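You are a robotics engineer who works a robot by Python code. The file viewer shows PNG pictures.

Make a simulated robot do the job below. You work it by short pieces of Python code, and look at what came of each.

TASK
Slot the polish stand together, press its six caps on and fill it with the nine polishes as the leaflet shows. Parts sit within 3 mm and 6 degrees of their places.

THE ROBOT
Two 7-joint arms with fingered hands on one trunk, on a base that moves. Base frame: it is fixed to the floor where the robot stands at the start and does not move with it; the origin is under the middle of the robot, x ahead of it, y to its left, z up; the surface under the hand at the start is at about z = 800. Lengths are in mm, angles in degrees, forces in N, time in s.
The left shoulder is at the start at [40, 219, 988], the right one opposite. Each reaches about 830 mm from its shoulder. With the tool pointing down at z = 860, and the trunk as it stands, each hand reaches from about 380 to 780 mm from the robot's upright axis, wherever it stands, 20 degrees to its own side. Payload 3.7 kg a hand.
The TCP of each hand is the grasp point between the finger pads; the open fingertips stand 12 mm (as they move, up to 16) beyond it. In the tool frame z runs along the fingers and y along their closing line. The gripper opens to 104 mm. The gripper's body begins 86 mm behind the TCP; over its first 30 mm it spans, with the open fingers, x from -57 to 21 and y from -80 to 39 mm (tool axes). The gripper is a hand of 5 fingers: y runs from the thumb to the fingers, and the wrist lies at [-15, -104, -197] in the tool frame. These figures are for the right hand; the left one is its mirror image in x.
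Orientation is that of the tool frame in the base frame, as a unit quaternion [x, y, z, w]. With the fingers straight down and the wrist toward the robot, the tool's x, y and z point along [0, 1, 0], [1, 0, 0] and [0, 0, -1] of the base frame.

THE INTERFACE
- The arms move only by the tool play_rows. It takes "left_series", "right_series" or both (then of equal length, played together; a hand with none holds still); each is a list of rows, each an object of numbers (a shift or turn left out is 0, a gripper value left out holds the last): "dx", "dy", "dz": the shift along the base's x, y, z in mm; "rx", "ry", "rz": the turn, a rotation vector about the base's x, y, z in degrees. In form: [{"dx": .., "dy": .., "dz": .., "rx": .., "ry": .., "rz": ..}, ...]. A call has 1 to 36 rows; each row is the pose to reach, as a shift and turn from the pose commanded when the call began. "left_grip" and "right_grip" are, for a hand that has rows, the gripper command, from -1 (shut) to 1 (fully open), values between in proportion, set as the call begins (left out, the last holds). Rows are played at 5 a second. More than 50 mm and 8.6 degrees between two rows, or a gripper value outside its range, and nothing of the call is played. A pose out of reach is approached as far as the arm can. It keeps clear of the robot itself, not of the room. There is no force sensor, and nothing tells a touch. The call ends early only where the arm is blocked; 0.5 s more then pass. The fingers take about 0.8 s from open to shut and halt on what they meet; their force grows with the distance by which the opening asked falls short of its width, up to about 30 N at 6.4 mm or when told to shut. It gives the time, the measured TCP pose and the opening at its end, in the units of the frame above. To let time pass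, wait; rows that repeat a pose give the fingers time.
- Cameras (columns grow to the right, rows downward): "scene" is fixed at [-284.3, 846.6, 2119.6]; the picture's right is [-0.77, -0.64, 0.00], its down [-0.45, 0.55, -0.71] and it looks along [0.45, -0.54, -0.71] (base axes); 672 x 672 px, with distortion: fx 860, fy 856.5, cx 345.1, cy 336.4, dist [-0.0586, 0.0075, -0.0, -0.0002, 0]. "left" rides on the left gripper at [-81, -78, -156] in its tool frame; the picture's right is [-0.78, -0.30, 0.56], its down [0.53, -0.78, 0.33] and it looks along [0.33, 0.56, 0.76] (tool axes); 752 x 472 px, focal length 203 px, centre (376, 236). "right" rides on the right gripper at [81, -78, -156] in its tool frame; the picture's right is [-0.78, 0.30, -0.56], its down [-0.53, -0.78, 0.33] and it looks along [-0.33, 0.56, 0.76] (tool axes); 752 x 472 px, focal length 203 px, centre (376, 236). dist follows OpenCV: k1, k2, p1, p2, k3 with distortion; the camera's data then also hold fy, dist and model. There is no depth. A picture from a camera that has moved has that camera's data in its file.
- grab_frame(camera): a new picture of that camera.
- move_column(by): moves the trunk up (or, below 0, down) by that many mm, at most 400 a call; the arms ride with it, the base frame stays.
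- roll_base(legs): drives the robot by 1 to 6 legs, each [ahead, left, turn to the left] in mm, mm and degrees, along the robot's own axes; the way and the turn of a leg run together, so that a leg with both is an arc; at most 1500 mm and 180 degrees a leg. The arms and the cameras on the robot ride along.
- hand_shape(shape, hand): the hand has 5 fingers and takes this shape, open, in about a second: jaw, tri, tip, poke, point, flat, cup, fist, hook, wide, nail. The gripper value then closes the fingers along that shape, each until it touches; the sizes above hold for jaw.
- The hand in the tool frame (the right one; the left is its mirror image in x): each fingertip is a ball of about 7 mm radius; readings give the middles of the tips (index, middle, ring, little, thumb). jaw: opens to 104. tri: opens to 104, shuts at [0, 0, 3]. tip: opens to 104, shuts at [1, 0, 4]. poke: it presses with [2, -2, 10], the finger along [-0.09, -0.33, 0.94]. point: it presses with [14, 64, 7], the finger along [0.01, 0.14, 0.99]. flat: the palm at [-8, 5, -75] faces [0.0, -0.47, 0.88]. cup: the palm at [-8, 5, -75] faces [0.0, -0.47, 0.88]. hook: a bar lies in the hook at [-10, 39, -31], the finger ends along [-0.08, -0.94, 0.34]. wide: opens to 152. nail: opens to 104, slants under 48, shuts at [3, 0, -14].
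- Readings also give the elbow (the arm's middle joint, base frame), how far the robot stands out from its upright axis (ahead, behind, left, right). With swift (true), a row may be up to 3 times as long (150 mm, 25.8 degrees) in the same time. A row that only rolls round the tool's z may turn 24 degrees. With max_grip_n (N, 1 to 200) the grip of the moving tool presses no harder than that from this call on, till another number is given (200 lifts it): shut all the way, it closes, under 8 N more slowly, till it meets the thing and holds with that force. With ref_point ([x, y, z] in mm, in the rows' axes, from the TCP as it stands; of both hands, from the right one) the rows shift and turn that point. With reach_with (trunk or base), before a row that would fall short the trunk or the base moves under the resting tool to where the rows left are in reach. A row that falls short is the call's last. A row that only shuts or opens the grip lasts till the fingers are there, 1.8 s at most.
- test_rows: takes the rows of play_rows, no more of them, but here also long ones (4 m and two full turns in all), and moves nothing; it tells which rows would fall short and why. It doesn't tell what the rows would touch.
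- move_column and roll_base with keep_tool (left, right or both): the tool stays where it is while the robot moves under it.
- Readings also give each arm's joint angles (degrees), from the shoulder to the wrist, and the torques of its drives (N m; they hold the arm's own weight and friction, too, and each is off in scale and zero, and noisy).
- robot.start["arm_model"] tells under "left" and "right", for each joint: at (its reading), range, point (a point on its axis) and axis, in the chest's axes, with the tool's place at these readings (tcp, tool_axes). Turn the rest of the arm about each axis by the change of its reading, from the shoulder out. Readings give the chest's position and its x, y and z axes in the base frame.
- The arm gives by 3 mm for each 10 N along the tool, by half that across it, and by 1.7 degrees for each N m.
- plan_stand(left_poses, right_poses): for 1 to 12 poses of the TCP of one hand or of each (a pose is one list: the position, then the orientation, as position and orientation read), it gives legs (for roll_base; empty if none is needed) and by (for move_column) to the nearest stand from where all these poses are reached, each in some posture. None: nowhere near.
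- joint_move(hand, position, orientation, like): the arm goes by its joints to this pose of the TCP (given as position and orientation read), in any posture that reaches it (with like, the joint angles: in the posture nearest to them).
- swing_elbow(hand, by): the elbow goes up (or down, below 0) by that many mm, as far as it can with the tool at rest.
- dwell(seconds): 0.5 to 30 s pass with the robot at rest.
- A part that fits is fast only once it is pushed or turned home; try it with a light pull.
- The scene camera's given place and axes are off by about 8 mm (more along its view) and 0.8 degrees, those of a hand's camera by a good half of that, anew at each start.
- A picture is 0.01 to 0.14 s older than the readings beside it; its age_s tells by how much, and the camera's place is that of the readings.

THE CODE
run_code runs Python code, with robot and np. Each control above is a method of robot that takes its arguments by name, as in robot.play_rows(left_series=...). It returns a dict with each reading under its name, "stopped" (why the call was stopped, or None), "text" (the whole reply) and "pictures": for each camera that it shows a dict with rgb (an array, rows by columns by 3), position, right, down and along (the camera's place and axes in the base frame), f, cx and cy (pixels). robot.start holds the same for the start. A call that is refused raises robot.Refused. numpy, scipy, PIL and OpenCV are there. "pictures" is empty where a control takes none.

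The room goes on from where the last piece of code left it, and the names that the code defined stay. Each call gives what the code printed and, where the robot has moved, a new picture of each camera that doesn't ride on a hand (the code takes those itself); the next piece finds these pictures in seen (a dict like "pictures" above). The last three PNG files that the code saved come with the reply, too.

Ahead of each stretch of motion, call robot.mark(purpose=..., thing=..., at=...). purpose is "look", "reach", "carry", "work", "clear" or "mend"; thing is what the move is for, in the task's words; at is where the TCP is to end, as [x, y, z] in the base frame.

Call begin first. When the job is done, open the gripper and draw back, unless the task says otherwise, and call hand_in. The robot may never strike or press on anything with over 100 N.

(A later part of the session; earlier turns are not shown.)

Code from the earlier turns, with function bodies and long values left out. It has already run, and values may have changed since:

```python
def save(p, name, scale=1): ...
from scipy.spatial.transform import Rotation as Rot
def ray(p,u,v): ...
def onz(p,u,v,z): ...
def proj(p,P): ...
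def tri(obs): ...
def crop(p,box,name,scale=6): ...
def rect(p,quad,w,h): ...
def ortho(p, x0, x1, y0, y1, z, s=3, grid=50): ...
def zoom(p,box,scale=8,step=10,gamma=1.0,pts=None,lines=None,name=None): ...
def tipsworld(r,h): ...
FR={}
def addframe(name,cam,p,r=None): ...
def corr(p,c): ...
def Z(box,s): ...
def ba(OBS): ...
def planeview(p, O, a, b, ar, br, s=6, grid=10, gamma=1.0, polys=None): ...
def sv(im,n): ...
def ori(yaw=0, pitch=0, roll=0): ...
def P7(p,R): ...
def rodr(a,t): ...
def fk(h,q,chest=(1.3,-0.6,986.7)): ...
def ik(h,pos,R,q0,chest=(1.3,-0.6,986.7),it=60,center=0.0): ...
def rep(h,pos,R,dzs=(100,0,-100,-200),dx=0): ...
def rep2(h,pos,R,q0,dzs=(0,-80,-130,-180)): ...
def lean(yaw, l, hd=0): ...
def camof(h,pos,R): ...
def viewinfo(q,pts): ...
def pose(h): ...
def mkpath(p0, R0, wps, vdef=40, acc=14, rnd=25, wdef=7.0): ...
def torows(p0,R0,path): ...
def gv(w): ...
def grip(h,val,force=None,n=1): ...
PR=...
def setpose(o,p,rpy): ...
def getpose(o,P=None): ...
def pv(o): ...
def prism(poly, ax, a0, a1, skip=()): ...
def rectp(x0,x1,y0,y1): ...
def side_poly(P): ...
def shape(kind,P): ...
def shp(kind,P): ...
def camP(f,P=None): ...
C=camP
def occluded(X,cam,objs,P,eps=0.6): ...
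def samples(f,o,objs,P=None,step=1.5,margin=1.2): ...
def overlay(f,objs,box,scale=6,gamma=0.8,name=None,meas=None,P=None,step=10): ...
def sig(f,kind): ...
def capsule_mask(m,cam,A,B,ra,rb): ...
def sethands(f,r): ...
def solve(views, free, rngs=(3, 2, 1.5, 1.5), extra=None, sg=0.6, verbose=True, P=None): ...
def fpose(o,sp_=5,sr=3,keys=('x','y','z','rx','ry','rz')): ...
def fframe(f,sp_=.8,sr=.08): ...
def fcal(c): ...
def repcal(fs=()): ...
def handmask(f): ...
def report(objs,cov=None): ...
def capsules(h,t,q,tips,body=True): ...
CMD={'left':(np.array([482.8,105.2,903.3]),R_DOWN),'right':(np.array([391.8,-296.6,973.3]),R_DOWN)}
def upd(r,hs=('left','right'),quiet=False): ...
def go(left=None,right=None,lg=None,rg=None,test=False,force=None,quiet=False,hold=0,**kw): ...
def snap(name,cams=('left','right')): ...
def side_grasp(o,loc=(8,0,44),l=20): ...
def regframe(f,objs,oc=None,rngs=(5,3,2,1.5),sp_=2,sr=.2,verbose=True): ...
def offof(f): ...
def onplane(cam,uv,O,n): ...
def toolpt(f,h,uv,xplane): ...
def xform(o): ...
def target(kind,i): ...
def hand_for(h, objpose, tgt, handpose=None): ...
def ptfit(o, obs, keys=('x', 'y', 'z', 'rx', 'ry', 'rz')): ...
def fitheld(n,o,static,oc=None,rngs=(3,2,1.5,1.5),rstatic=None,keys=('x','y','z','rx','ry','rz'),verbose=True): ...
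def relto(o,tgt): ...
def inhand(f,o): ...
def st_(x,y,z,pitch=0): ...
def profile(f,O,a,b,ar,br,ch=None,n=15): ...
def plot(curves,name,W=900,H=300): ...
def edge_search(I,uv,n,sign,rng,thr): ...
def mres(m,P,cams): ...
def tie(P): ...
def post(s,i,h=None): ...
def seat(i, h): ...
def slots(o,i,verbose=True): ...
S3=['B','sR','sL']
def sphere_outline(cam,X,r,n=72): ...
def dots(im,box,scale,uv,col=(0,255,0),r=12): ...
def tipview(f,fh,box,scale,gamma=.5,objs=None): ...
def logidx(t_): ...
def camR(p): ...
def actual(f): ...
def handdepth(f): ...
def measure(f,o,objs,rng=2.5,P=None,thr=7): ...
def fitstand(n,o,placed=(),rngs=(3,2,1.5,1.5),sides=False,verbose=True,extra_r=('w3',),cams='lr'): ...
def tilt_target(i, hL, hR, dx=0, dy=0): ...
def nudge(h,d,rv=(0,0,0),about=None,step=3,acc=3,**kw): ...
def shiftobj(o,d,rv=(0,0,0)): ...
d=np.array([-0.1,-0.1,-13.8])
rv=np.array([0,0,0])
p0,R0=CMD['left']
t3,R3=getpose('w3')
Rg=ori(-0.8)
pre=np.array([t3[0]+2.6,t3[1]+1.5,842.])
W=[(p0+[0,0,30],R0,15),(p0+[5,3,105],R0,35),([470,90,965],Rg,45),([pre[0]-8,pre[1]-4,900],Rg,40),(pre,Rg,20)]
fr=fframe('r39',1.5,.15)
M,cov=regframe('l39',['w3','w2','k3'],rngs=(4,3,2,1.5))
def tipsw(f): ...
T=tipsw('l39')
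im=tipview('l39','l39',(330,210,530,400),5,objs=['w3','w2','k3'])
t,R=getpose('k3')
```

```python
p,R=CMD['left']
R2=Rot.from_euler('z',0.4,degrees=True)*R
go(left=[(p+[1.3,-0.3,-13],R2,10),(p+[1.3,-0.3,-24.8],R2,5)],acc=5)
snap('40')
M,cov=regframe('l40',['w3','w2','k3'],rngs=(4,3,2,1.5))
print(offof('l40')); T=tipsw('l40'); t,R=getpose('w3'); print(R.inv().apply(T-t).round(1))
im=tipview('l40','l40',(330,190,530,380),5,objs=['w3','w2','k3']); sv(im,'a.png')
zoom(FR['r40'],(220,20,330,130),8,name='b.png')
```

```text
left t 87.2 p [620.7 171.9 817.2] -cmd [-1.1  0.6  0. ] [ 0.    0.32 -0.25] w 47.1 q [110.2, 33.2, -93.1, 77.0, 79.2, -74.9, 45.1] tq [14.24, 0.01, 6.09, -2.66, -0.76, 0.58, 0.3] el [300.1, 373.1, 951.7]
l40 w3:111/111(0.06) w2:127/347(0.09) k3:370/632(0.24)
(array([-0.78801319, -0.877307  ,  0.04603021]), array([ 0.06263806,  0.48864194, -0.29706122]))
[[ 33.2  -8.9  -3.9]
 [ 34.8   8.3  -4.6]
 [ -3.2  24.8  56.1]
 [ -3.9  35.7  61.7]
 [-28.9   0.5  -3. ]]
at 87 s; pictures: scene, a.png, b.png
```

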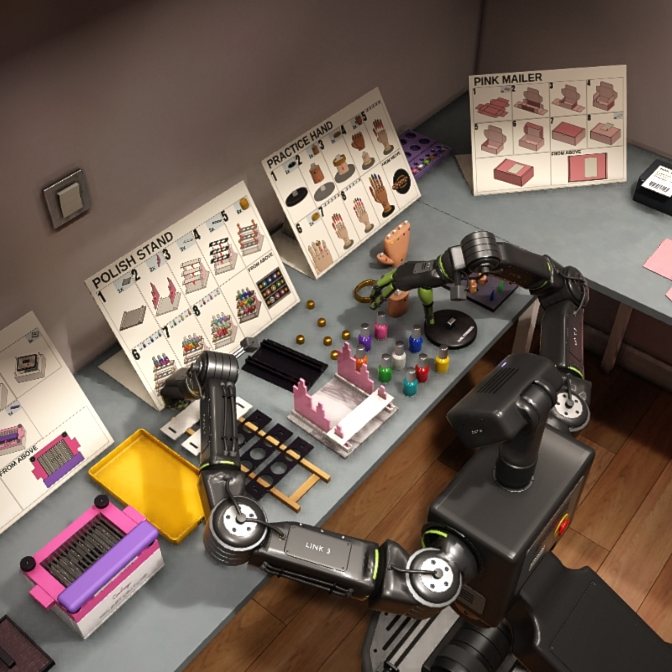

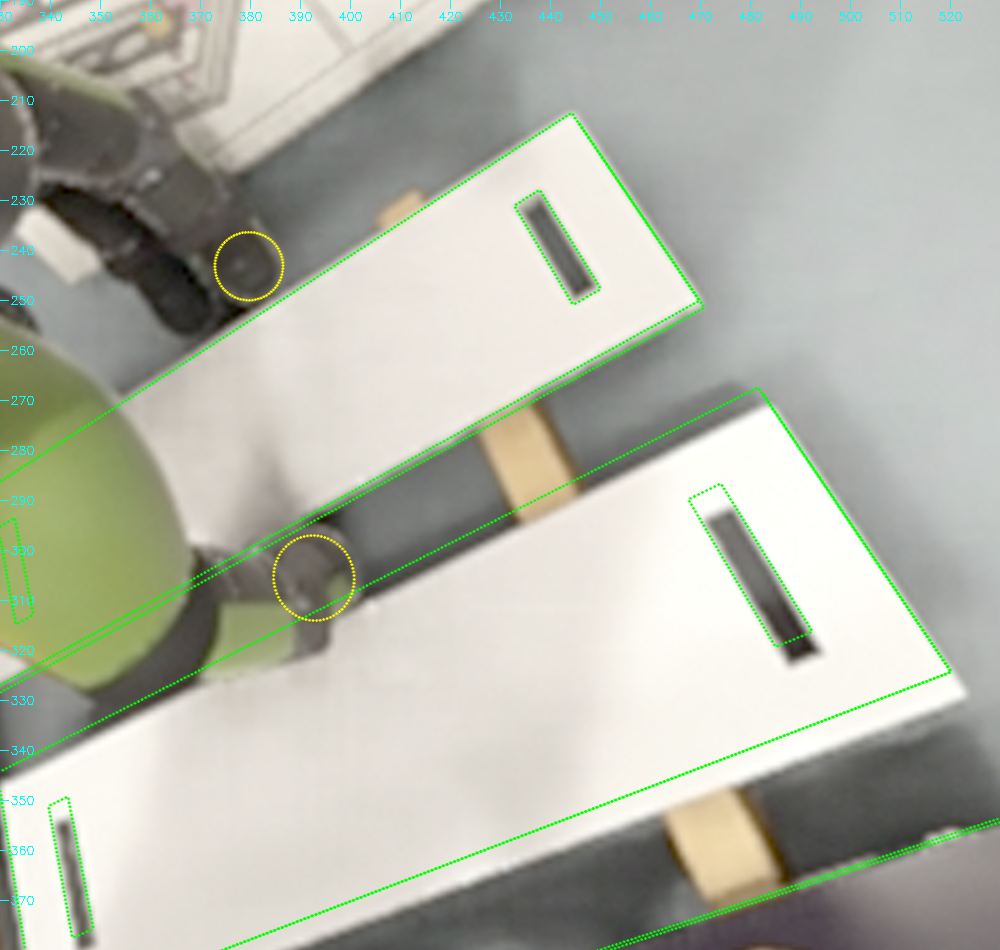

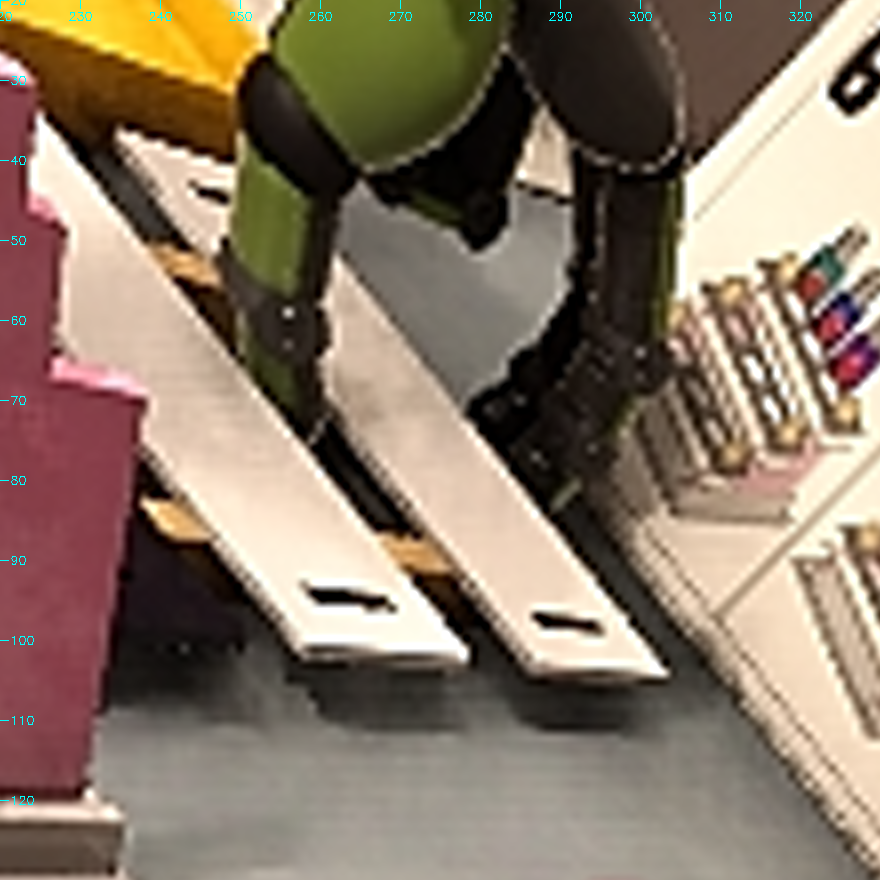

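```python
grip('left',-1,force=7,n=3)
robot.mark(purpose='carry',thing='middle white shelf',at=[395,-11,866])
p,R=CMD['left']
go(left=[(p+[0.5,0,4],R,2),(p+[1,0,22],R,8)],acc=3)
snap('41')
setpose('wB',getpose('w3')[0]+[3.5,0,21],[0,0,-0.4])
print(FR['l41']['tips'])
overlay('l41',['wB','w2','k3'],(330,190,530,380),5,name='a.png')
zoom(FR['r41'],(220,10,330,120),8,name='b.png')
```

```text
left t 88.5 p [621.  172.  816.9] -cmd [-0.8  0.7 -0.3] [ 0.    0.32 -0.25] w 35.5 q [110.1, 33.2, -93.1, 76.9, 79.2, -74.9, 45.1] tq [14.74, -0.05, 6.47, -2.17, -0.85, 0.61, 0.28] el [300.1, 373.1, 951.7]
  tips [[-8.0, 24.1, 4.5], [7.9, 23.9, 3.8], [25.1, -6.7, -58.8], [35.6, -7.3, -65.8], [-0.7, -26.9, 2.7]]
left t 90.4 p [621.7 172.9 839.6] -cmd [-1.1  1.6  0.4] [ 0.    0.32 -0.25] w 26.3 q [112.9, 31.9, -93.8, 74.1, 81.8, -75.9, 43.2] tq [14.98, 0.46, 5.92, -2.4, -0.73, 0.64, 0.29] el [297.7, 372.9, 966.3]
[[ -8.5  15.4   3.3]
 [  8.7  15.6   2. ]
 [ 24.9  -4.7 -65.2]
 [ 36.9  -5.8 -70.6]
 [ -1.  -15.4   0.8]]
at 90 s; pictures: scene, a.png, b.png
```

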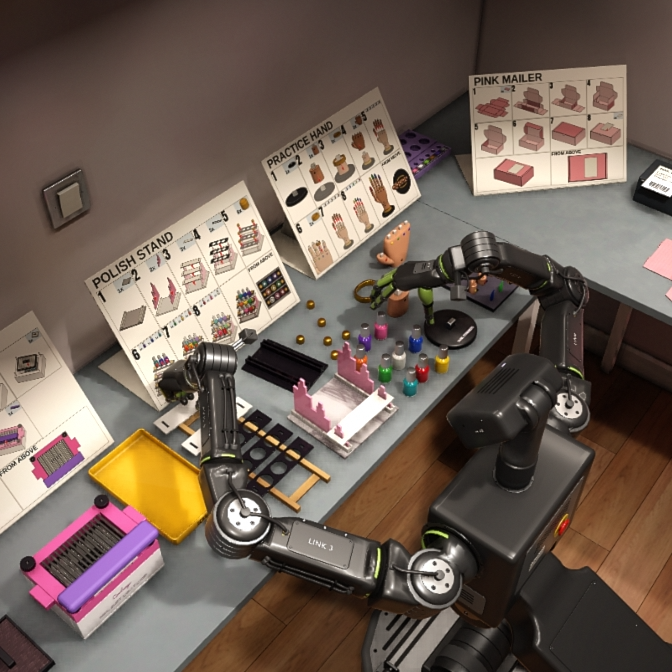

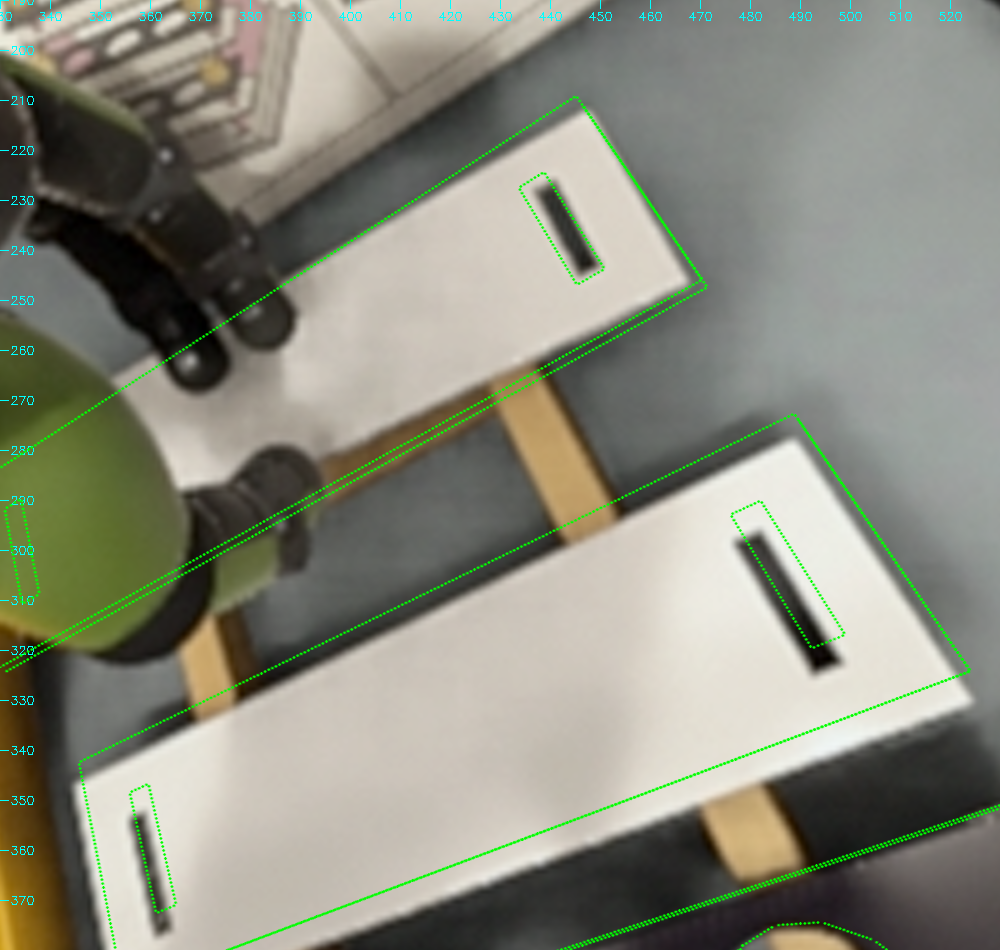

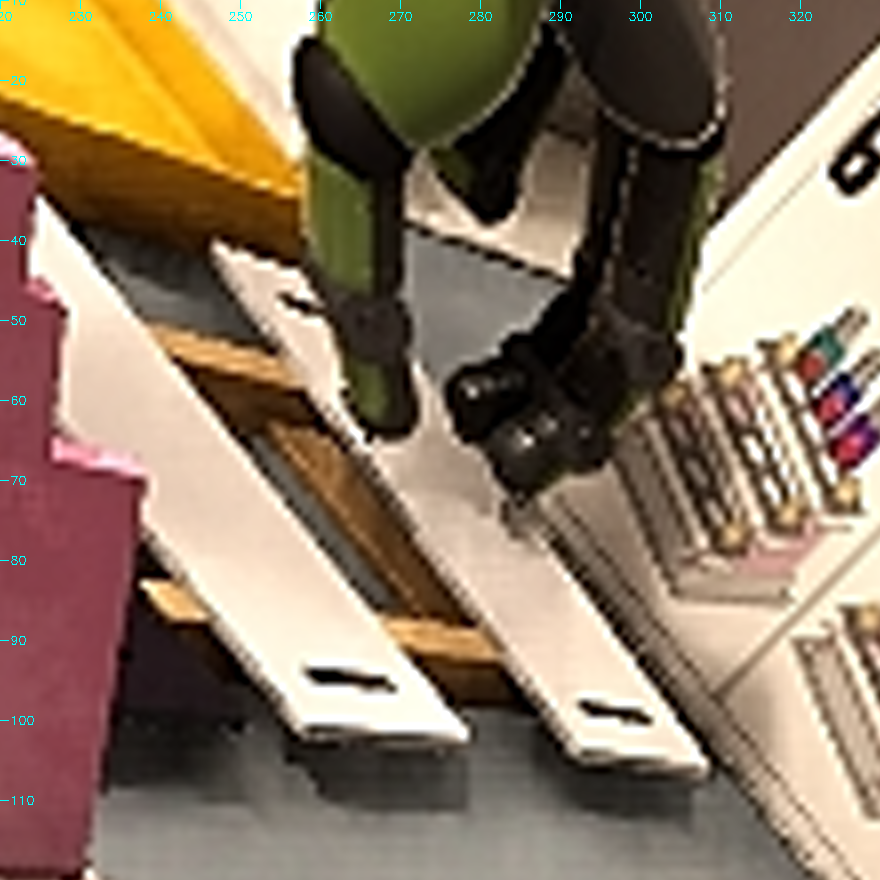

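```python
snap('42')
M,cov=regframe('l42',['k3'],rngs=(4,3,2,1.5))
f='l42'
ptfit('w3',[(f,[19.9,-77.7,0],(447,211.5)),(f,[-19.9,-77.7,0],(468,246))],keys=('x','y','rz'))
ptfit('w2',[(f,[19.9,-77.7,0],(489,277.3)),(f,[-19.9,-77.7,0],(524.3,330)),(f,[19.9,77.7,0],(344.5,347))],keys=('x','y','rz'))
fr=fframe(f,1,.12); fr.update(fpose('w3',keys=('x','y','rz'))); fr.update(fpose('w2',keys=('x','y','rz')))
M,cov=solve({f:(['w3','w2','k3'],['w3','w2','k3'])},fr,rngs=(4,3,2,1.5)); report(['w3','w2','k3'],cov)
print(offof(f))
overlay(f,['w3','w2','k3'],(330,170,530,380),5,name='a.png')
for uv in [(400,291.5),(428,272.5),(416,281)]:
    print([onz(C(f),*uv,z).round(1) for z in(801.5,807,813.5)])
print('leaflet', [onz(C(f),*uv,801.5).round(1) for uv in[(385,233),(420,212),(452,191)]])
zoom(FR[f],(370,240,460,330),10,gamma=.7,name='b.png'); zoom(FR['r42'],(230,30,320,120),10,gamma=.7,name='c.png')
```

```text
l42 k3:336/624(0.17)
w3 [634.3 168.8 817.5   0.    0.   -3. ] res [ 0.2  0.4 -0.2 -0.3]
w2 [560.3 170.7 817.5   0.    0.   -0.3] res [-0.3  0.1  0.1  0.   0.4 -0.1]
l42 w3:82/82(0.03) w2:345/345(0.06) k3:336/624(0.18)
w3 [635.87 168.79 817.46   0.     0.    -4.21] [0.27, 0.16, 0.0, 0.0, 0.0, 0.27]
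w2 [560.17 170.7  817.49   0.     0.    -0.36] [0.06, 0.08, 0.0, 0.0, 0.0, 0.07]
k3 [508.26 170.96 817.47   0.     0.    -0.42] [0.0, 0.0, 0.0, 0.0, 0.0, 0.0]
(array([-0.78642368, -0.62930579, -0.17825061]), array([-0.03175849,  0.22718197, -0.18713602]))
[array([609.3, 174.3, 801.5]), array([607.5, 172. , 807. ]), array([605.3, 169.2, 813.5])]
[array([612.6, 138.1, 801.5]), array([610.7, 136.8, 807. ]), array([608.3, 135.3, 813.5])]
[array([610.9, 153.4, 801.5]), array([609. , 151.6, 807. ]), array([606.8, 149.6, 813.5])]
leaflet [array([683.1, 164.2, 801.5]), array([679.6, 114.4, 801.5]), array([678.7,  73.8, 801.5])]
at 91 s; pictures: a.png, b.png, c.png
```

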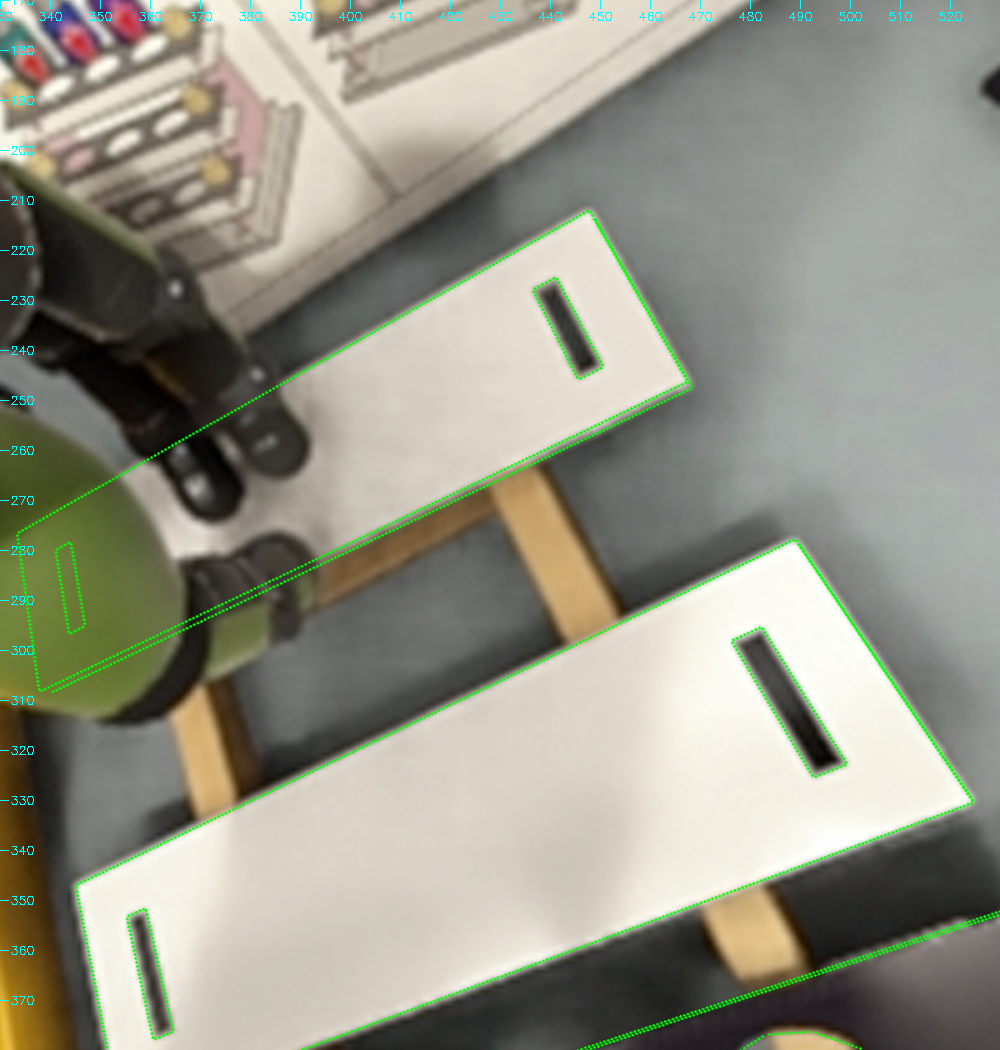

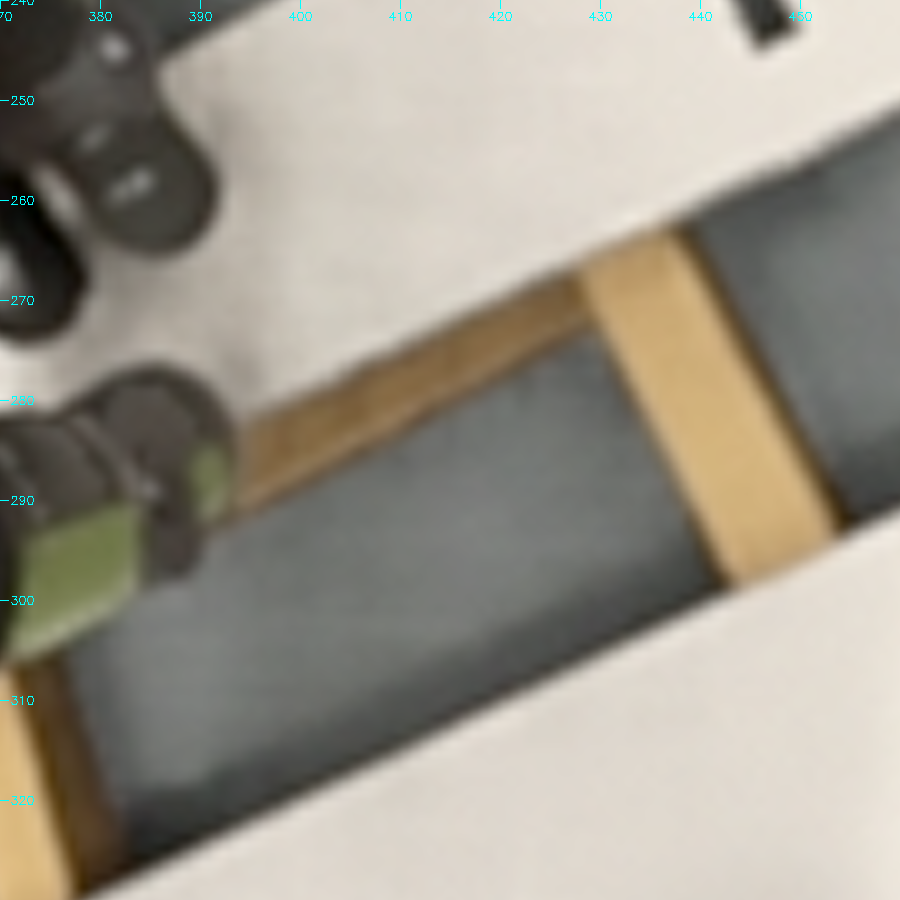

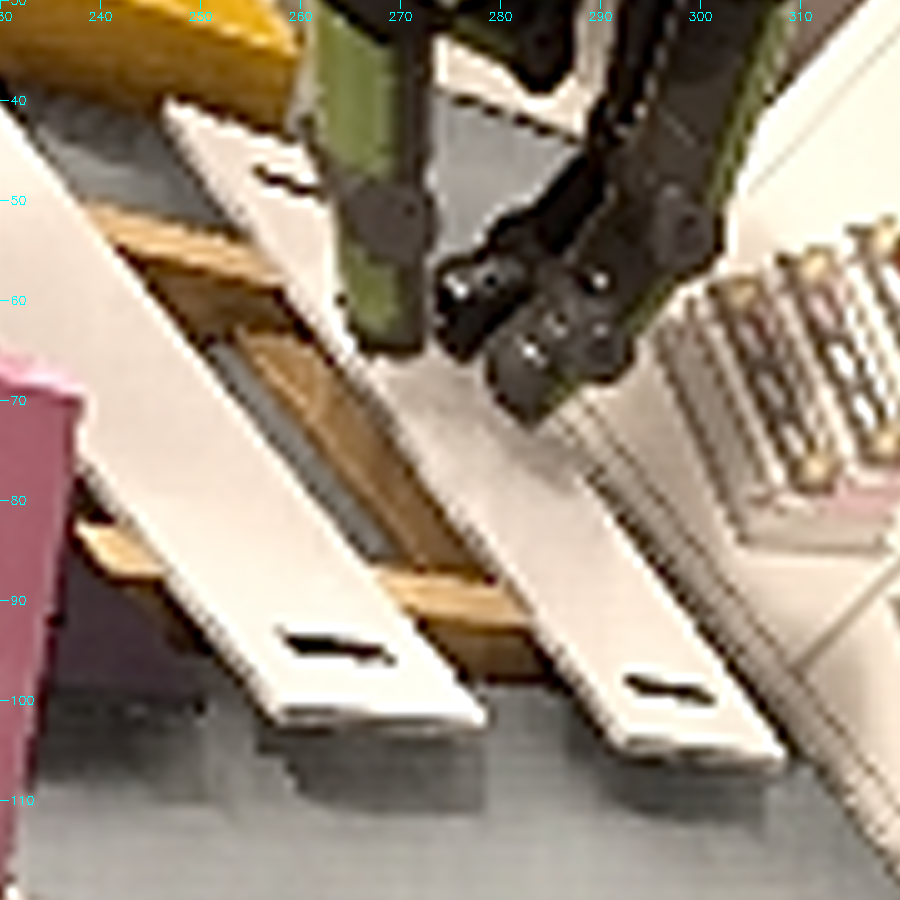

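```python
keep=pv('wA').copy()
for f,v in [('l32',[349.84,-7.89,878.3,-3.28,-0.7,-2.09]),('l33',[348.17,-8.55,872.55,-1.94,-0.19,-2.46]),('l34',[349.28,-9.37,869.36,-1.55,0.35,-2.17]),('l36',[349.3,-9.69,858.15,0.49,0.48,-2.31]),('l37',[349.64,-8.82,849.12,-0.09,0.8,-2.57])]:
    t=np.array(v[:3]); R=Rot.from_euler('xyz',v[3:],degrees=True)
    print(f,R.inv().apply(tipsw(f)-t)[[0,1,4]].round(1).tolist(),FR[f]['tips'][[0,1,4]].tolist())
for n in range(21,32):
    f='l%d'%n
    if f in FR: print(f,FR[f]['tips'][[0,1,4]].tolist(),actual(f)[0].round(1))
ims=[tipview(f,f,(340,220,420,330),6,gamma=.6) for f in('l32','l36')]
sv(np.hstack(ims),'a.png')
sv(np.hstack([tipview('r32','l32',(60,80,220,170),6,gamma=.5)]),'b.png')
print(robot.start['text'][:1500])
```

```text
l32 [[24.4, -8.0, -1.2], [26.0, 8.6, -2.7], [-25.6, 0.7, -1.7]] [[-8.7, 24.2, 2.5], [7.9, 25.7, 4.5], [-0.6, -25.9, 3.9]]
l33 [[24.6, -8.0, -1.5], [26.3, 8.7, -2.9], [-25.4, 0.7, -1.8]] [[-8.7, 24.2, 2.5], [7.9, 25.7, 4.5], [-0.6, -25.9, 3.9]]
l34 [[24.7, -8.1, -1.6], [26.5, 8.5, -3.2], [-25.2, 0.8, -2.3]] [[-8.7, 24.2, 2.5], [7.9, 25.7, 4.5], [-0.6, -25.9, 3.9]]
l36 [[24.5, -8.0, -2.0], [26.1, 8.1, -2.8], [-25.7, 1.3, -2.6]] [[-8.3, 24.6, 3.9], [7.9, 25.7, 4.5], [-0.6, -25.9, 3.9]]
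l37 [[24.7, -8.0, -1.9], [26.2, 8.1, -2.7], [-25.6, 1.1, -2.7]] [[-8.3, 24.6, 3.9], [7.9, 25.7, 4.5], [-0.6, -25.9, 3.9]]
l21 [[0.1, 22.0, 4.0], [8.8, -3.6, -46.8], [-1.2, -23.4, 2.7]] [346.5  -8.8 877.2]
l22 [[0.7, 30.0, 4.7], [8.8, -3.6, -46.8], [0.4, -30.2, 2.4]] [340.8 173.9 830.3]
l23 [[0.7, 30.0, 4.7], [8.8, -3.6, -46.8], [0.4, -30.2, 2.4]] [338.1 169.5 820.7]
l24 [[0.7, 30.0, 4.7], [8.8, -3.6, -46.8], [0.4, -30.2, 2.4]] [338.1 171.6 819. ]
l25 [[0.2, 25.8, 3.7], [7.4, -4.8, -49.6], [-0.6, -25.0, 2.7]] [338.1 171.8 818.9]
l26 [[0.1, 19.3, 4.8], [8.3, -3.7, -48.8], [0.5, -17.7, 2.7]] [337.9 170.9 839.5]
l27 [[0.1, 19.3, 4.8], [8.3, -3.7, -48.8], [0.5, -17.7, 2.7]] [336.5 171.2 838.5]
l28 [[-8.2, 30.3, 4.3], [8.7, 30.4, 3.7], [-1.2, -31.4, 3.3]] [333.5 172.  818.9]
l29 [[-9.4, 24.8, 3.4], [8.6, 25.0, 4.5], [0.3, -26.1, 2.3]] [333.8 171.8 818.5]
l30 [[-9.4, 24.8, 3.4], [8.6, 25.0, 4.5], [-0.6, -25.9, 3.9]] [334.5 171.6 824.5]
l31 [[-9.4, 24.8, 3.4], [8.6, 25.0, 4.5], [-0.6, -25.9, 3.9]] [335.8 171.1 855.2]
time_s: 0.0
left_position: [482.7, 105.1, 1032.7]
left_orientation: [0.707, 0.707, 0.001, -0.001]
left_width: 103.5
left_shape: jaw
left_fingertips: [[-6.2, 58.1, 3.8], [9.8, 59.1, 4.9], [27.3, 59.3, 0.4], [43.3, 56.2, -18.3], [-0.2, -59.0, 2.6]]
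left_joint angles: [99.1, 25.9, -53.3, 98.9, 66.6, -115.2, 59.5]
left_joint torques: [13.33, 0.89, 5.28, -1.67, -0.92, 0.44, 0.3]
left_elbow: [325.1, 341.9, 1043.5]
right_position: [393.0, -296.8, 1103.0]
right_orientation: [0.707, 0.707, 0.0, -0.001]
right_width: 103.5
right_shape: jaw
right_fingertips: [[5.9, 57.8, 3.0], [-10.6, 59.3, 3.0], [-27.4, 58.9, 0.0], [-42.9, 56.8, -18.8], [0.9, -59.1, 1.7]]
right_joint angles: [116.3, 58.1, -56.3, 103.5, -89.9, 115.2, -136.2]
right_joint torques: [9.32, -4.0, 4.48, -2.35, -0.39, -0.56, 0.12]
right_elbow: [197.5, -476.6, 1076.4]
trunk travel left (down, up): [-225.0, 246.0]
robot x, y, heading: [4.2, -1.8, -0.1]
stands out: [559.0, 428.0, 418.0, 557.0]
chest position: [1.3, -0.6, 986.7]
chest axes: [[1.0, 0.0, -0.0013], [0.0, 1.0, 0.0009], [0.0013, -0.0009, 1.0]]
at 91 s; pictures: a.png, b.png
```

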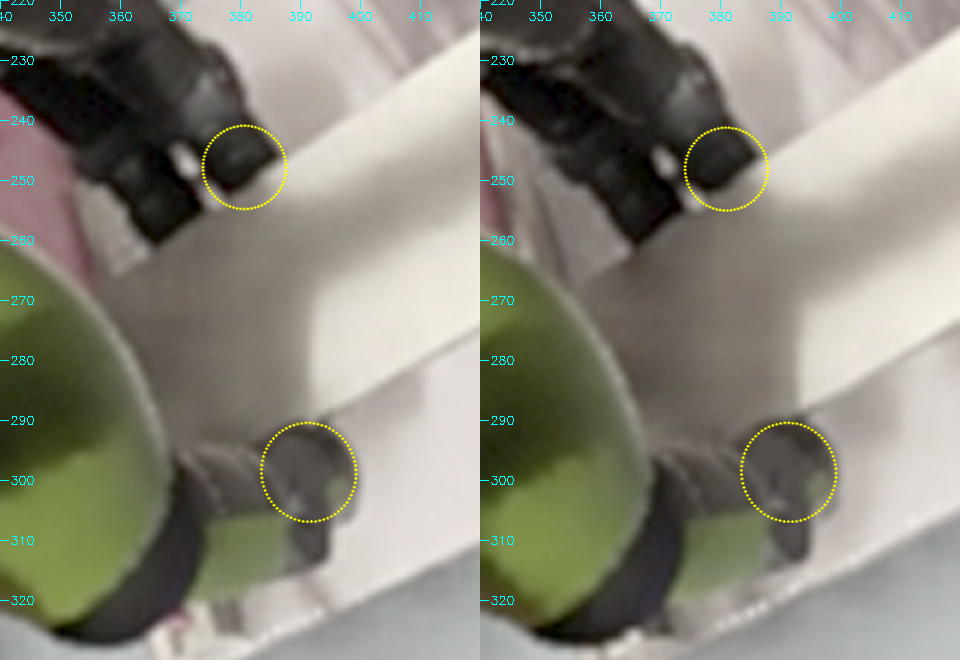

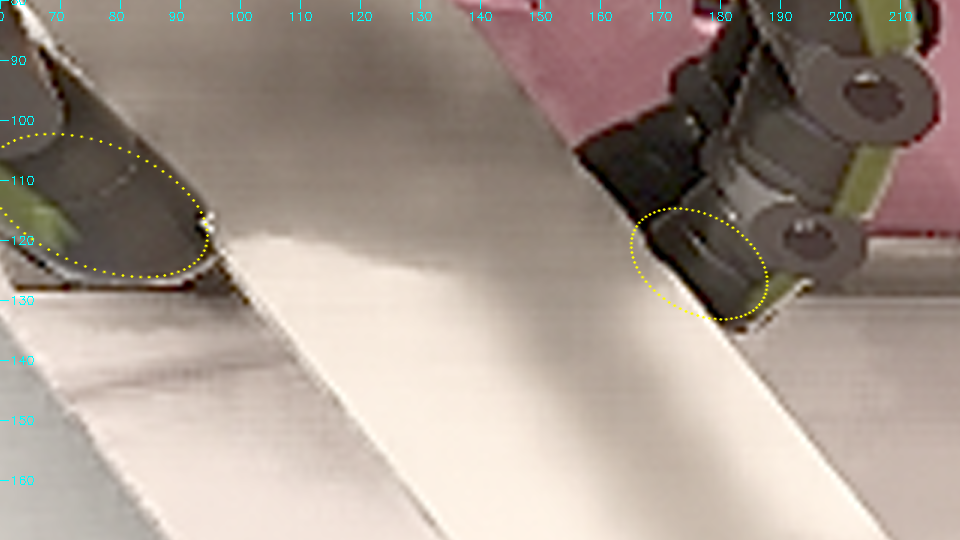

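```python
robot.mark(purpose='mend',thing='middle white shelf',at=[636.5,170,819])
t,R=getpose('w3'); Rg=ori(-4.0,-0.6)
c=t+R.apply([0.6,1.2,0])
go(left=[([c[0],c[1],838],Rg,6),([c[0],c[1],833],Rg,3),([c[0],c[1],819.2],Rg,5)],lg=gv(47),force=200,acc=4)
snap('43')
fr=fframe('l43',1.5,.15)
M,cov=solve({'l43':(['w3','w2','k3'],['w3','w2','k3'])},fr,rngs=(4,3,2,1.5))
print(offof('l43'),actual('l43')[0]); T=tipsw('l43'); print(R.inv().apply(T-t).round(1))
im=tipview('l43','l43',(330,190,530,380),5,objs=['w3','w2','k3']); sv(im,'a.png')
zoom(FR['r43'],(230,30,320,120),10,gamma=.7,name='b.png')
```

```text
left t 93.2 p [636.1 171.5 820.2] -cmd [-0.5  1.6  1. ] [0.04 0.44 0.19] w 46.4 q [109.9, 31.6, -93.2, 72.3, 81.1, -72.4, 39.0] tq [14.07, -0.61, 6.37, -2.78, -0.68, 0.69, 0.19] el [302.1, 365.9, 955.6]
l43 w3:98/98(0.05) w2:409/409(0.07) k3:315/474(0.18)
(array([-1.0685344 ,  0.21872132,  1.25879606]), array([0.24948395, 0.19086401, 0.10713977])) [635.49088422 170.15719646 820.45879606]
[[ 29.2  -7.2  -1.6]
 [ 30.3  11.1  -0.9]
 [ -8.   25.4  58.8]
 [ -9.8  37.7  65. ]
 [-31.2   0.8  -0.4]]
at 93 s; pictures: scene, a.png, b.png
```

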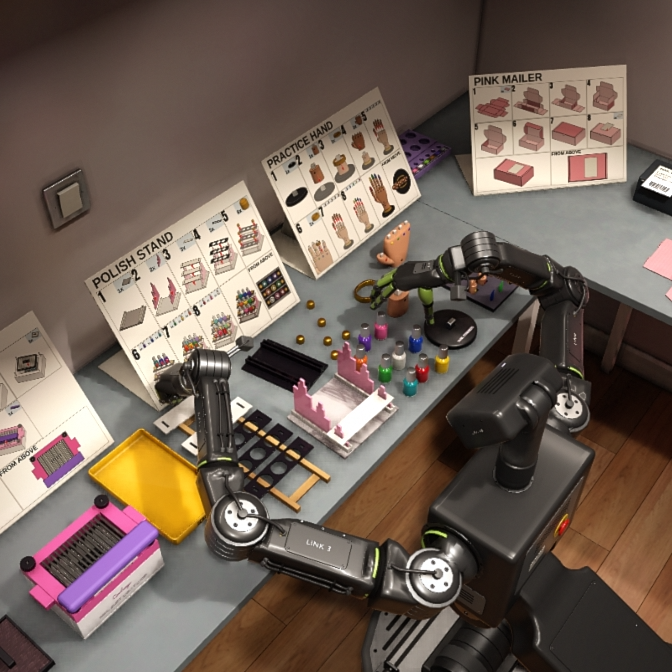

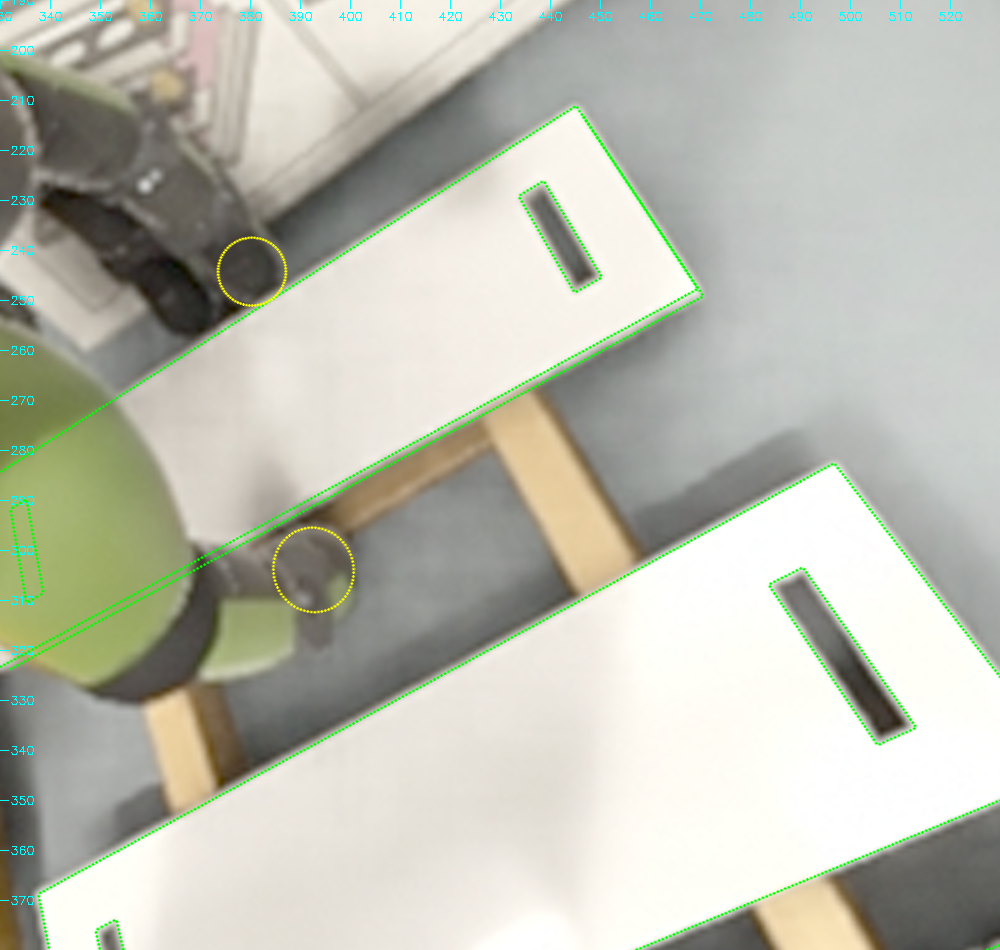

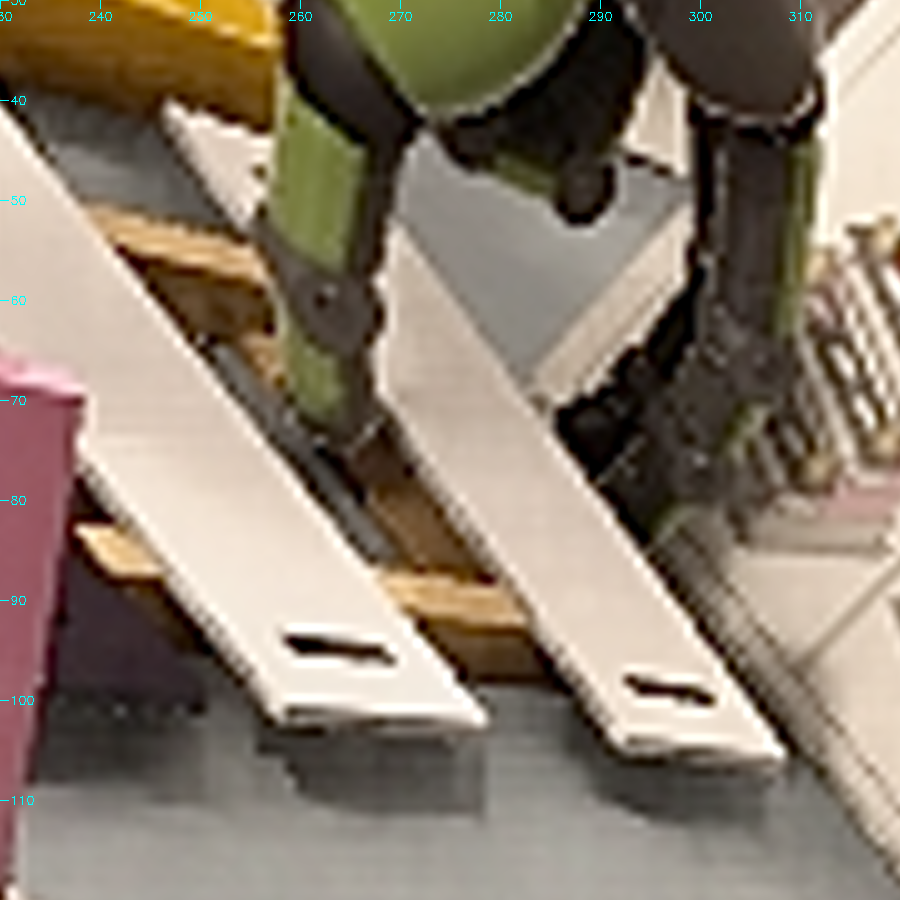

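```python
nudge('left',[0.6,0,-1.5],step=2)
snap('44',('left',))
M,cov=solve({'l44':(['w3','w2','k3'],['w3','w2','k3'])},fframe('l44',1.5,.15),rngs=(4,3,2,1.5))
print(actual('l44')[0]-getpose('w3')[0])
if 0.7<actual('l44')[0][2]-PR['w3.z']<2.2:
    grip('left',-1,force=7,n=3)
    snap('45')
    setpose('wB',getpose('w3')[0],pv('w3')[3:])
    fr=fframe('l45',1.5,.15); fr.update(fpose('wB',2,3))
    M,cov=solve({'l45':(['wB','w2','k3'],['wB','w2','k3'])},fr,rngs=(4,3,2,1.5)); report(['wB'],cov)
    t,R=getpose('wB'); print(R.inv().apply(tipsw('l45')-t).round(1))
    im=tipview('l45','l45',(330,190,530,380),5,objs=['wB','w2','k3']); sv(im,'a.png')
    zoom(FR['r45'],(230,30,320,120),10,gamma=.7,name='b.png')
```

```text
left t 93.7 p [636.5 170.6 818.6] -cmd [-0.7  0.7  0.9] [0.04 0.44 0.19] w 46.4 q [109.7, 31.5, -93.2, 72.1, 81.0, -72.3, 39.0] tq [14.88, -0.55, 6.2, -2.66, -0.69, 0.68, 0.19] el [305.8, 370.2, 952.3]
l44 w3:103/103(0.06) w2:413/413(0.07) k3:306/457(0.22)
[0.62369957 0.365545   1.18213696]
left t 95.4 p [636.3 170.5 818.9] -cmd [-0.9  0.6  1.2] [0.11 0.35 0.19] w 34.3 q [109.8, 31.5, -93.2, 72.2, 81.0, -72.3, 39.0] tq [14.87, 0.3, 6.36, -2.5, -0.78, 0.63, 0.26] el [305.8, 370.2, 952.3]
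  tips [[-8.9, 24.2, 4.0], [8.4, 24.2, 3.7], [25.7, -7.5, -63.0], [36.0, -7.5, -67.6], [-0.2, -26.5, 3.1]]
l45 wB:90/90(0.03) w2:413/413(0.07) k3:293/457(0.20)
wB [635.8  168.81 817.55   0.24   0.41  -4.92] [0.56, 0.1, 0.74, 0.61, 1.23, 0.36]
[[ 25.2  -8.   -2.3]
 [ 24.9   9.3  -2. ]
 [ -8.   26.1  64.3]
 [ -8.2  36.4  68.9]
 [-25.6  -0.2  -2.1]]
at 95 s; pictures: scene, a.png, b.png
```

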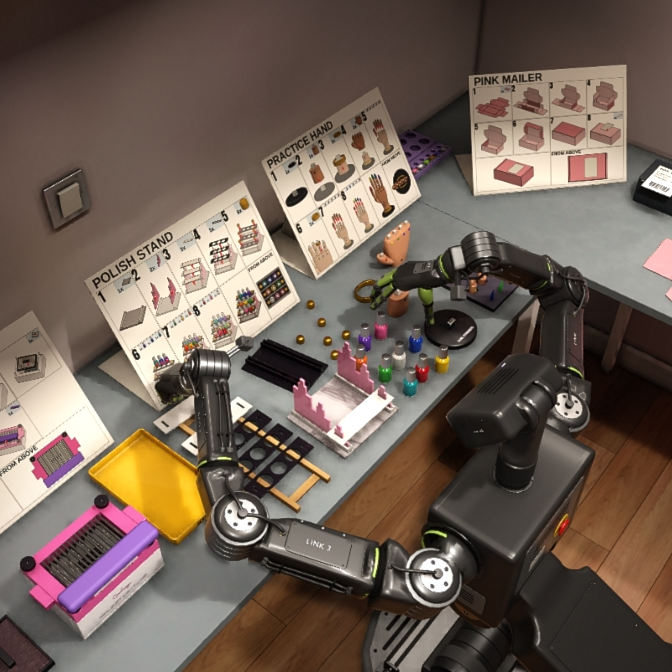

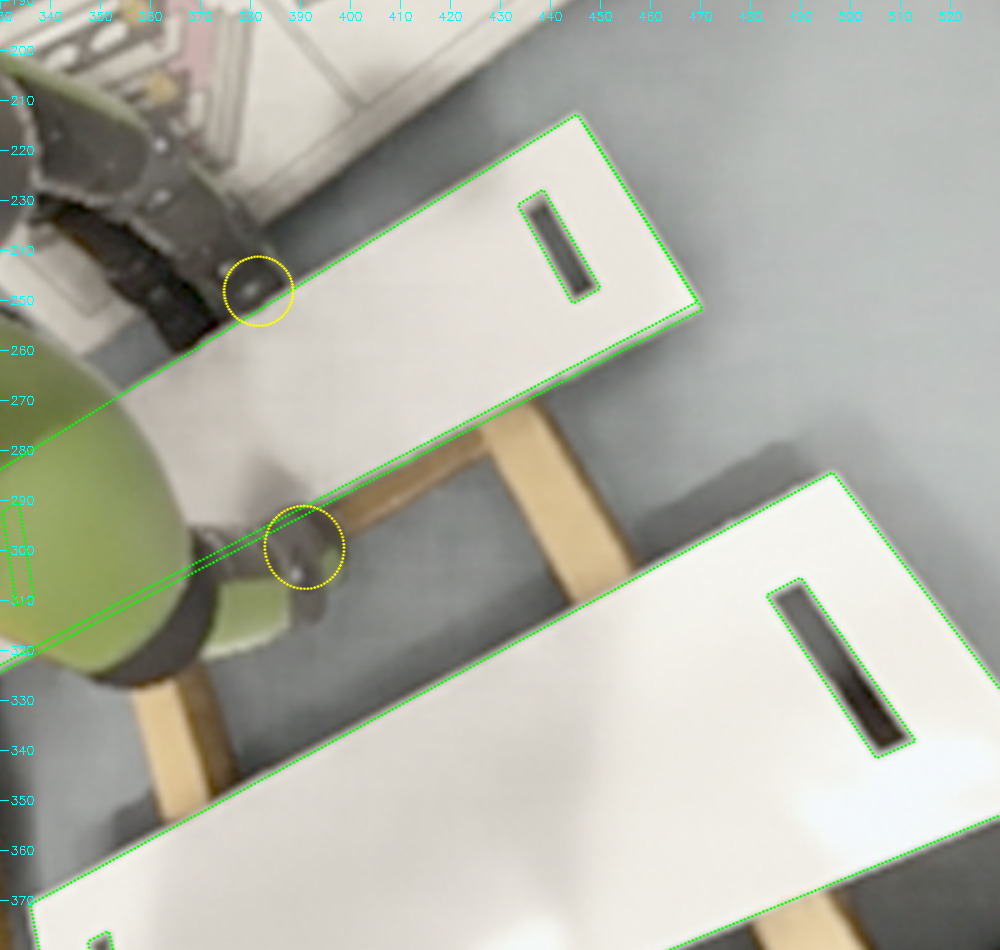

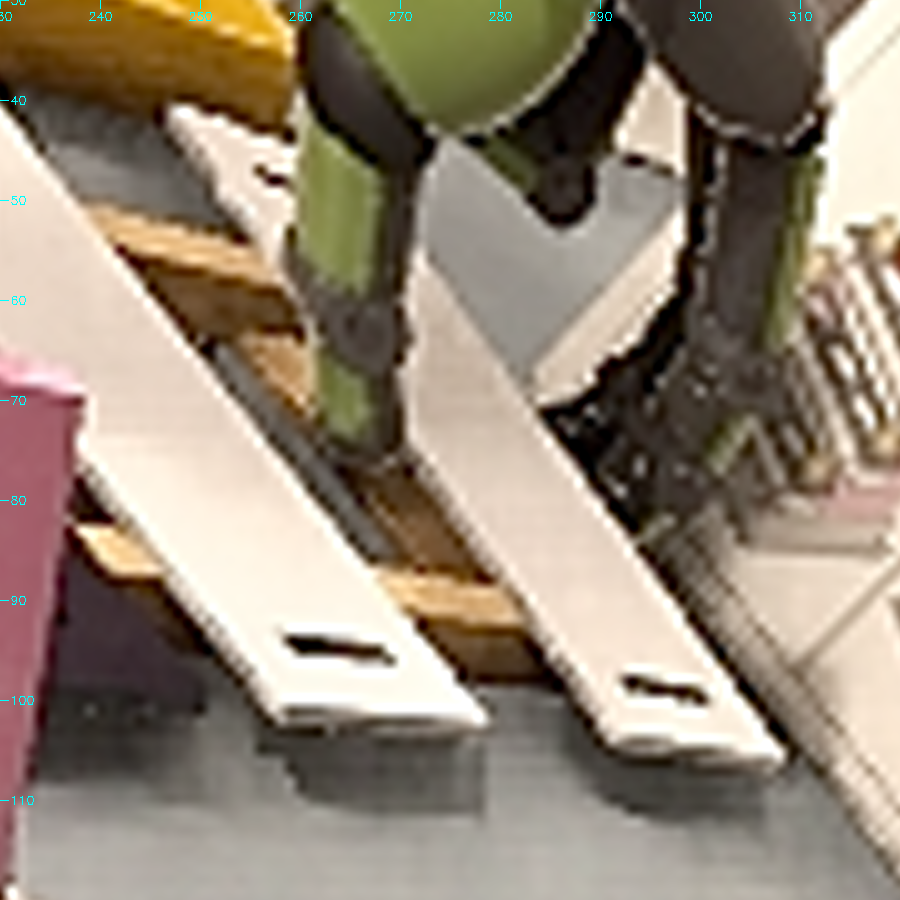

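```python
robot.mark(purpose='carry',thing='middle white shelf',at=[395,-11,866])
def inhand(f,o):
    p,R=actual(f); t,Ro=getpose(o); return R.inv().apply(t-p),R.inv()*Ro
def predict(f,o,ih):
    p,R=actual(f); setpose(o,p+R.apply(ih[0]),(R*ih[1]).as_euler('xyz',degrees=True))
IH=inhand('l45','wB')
p,R=CMD['left']
go(left=[(p+[0,0,5],R,2),(p+[-1,0,16],R,6)],acc=3)
snap('46'); predict('l46','wB',IH)
fr=fframe('l46',1.5,.15); fr.update(fpose('wB',2,3))
M,cov=solve({'l46':(['wB','w2','k3'],['wB','w2','k3'])},fr,rngs=(4,3,2,1.5)); report(['wB'],cov)
t,R=getpose('wB'); print(R.inv().apply(tipsw('l46')-t).round(1))
im=tipview('l46','l46',(330,190,530,380),5,objs=['wB','w2','k3']); sv(im,'a.png')
zoom(FR['r46'],(230,20,320,110),10,gamma=.7,name='b.png')
```

```text
left t 97.0 p [636.8 171.2 835.9] -cmd [0.6 1.3 2.2] [0.11 0.35 0.19] w 34.2 q [110.9, 30.8, -92.2, 70.4, 81.9, -73.9, 37.5] tq [14.98, -0.69, 5.98, -2.29, -0.68, 0.62, 0.25] el [303.3, 363.5, 955.8]
l46 wB:90/90(0.04) w2:382/382(0.07) k3:326/515(0.16)
wB [635.24 169.49 833.82   0.51   0.5   -5.04] [0.58, 0.11, 0.75, 0.62, 1.25, 0.36]
[[ 25.2  -7.9  -2.2]
 [ 24.9   9.4  -2. ]
 [ -5.3  25.8  67.9]
 [ -6.5  37.4  72.3]
 [-25.6  -0.2  -2.1]]
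at 97 s; pictures: scene, a.png, b.png
```

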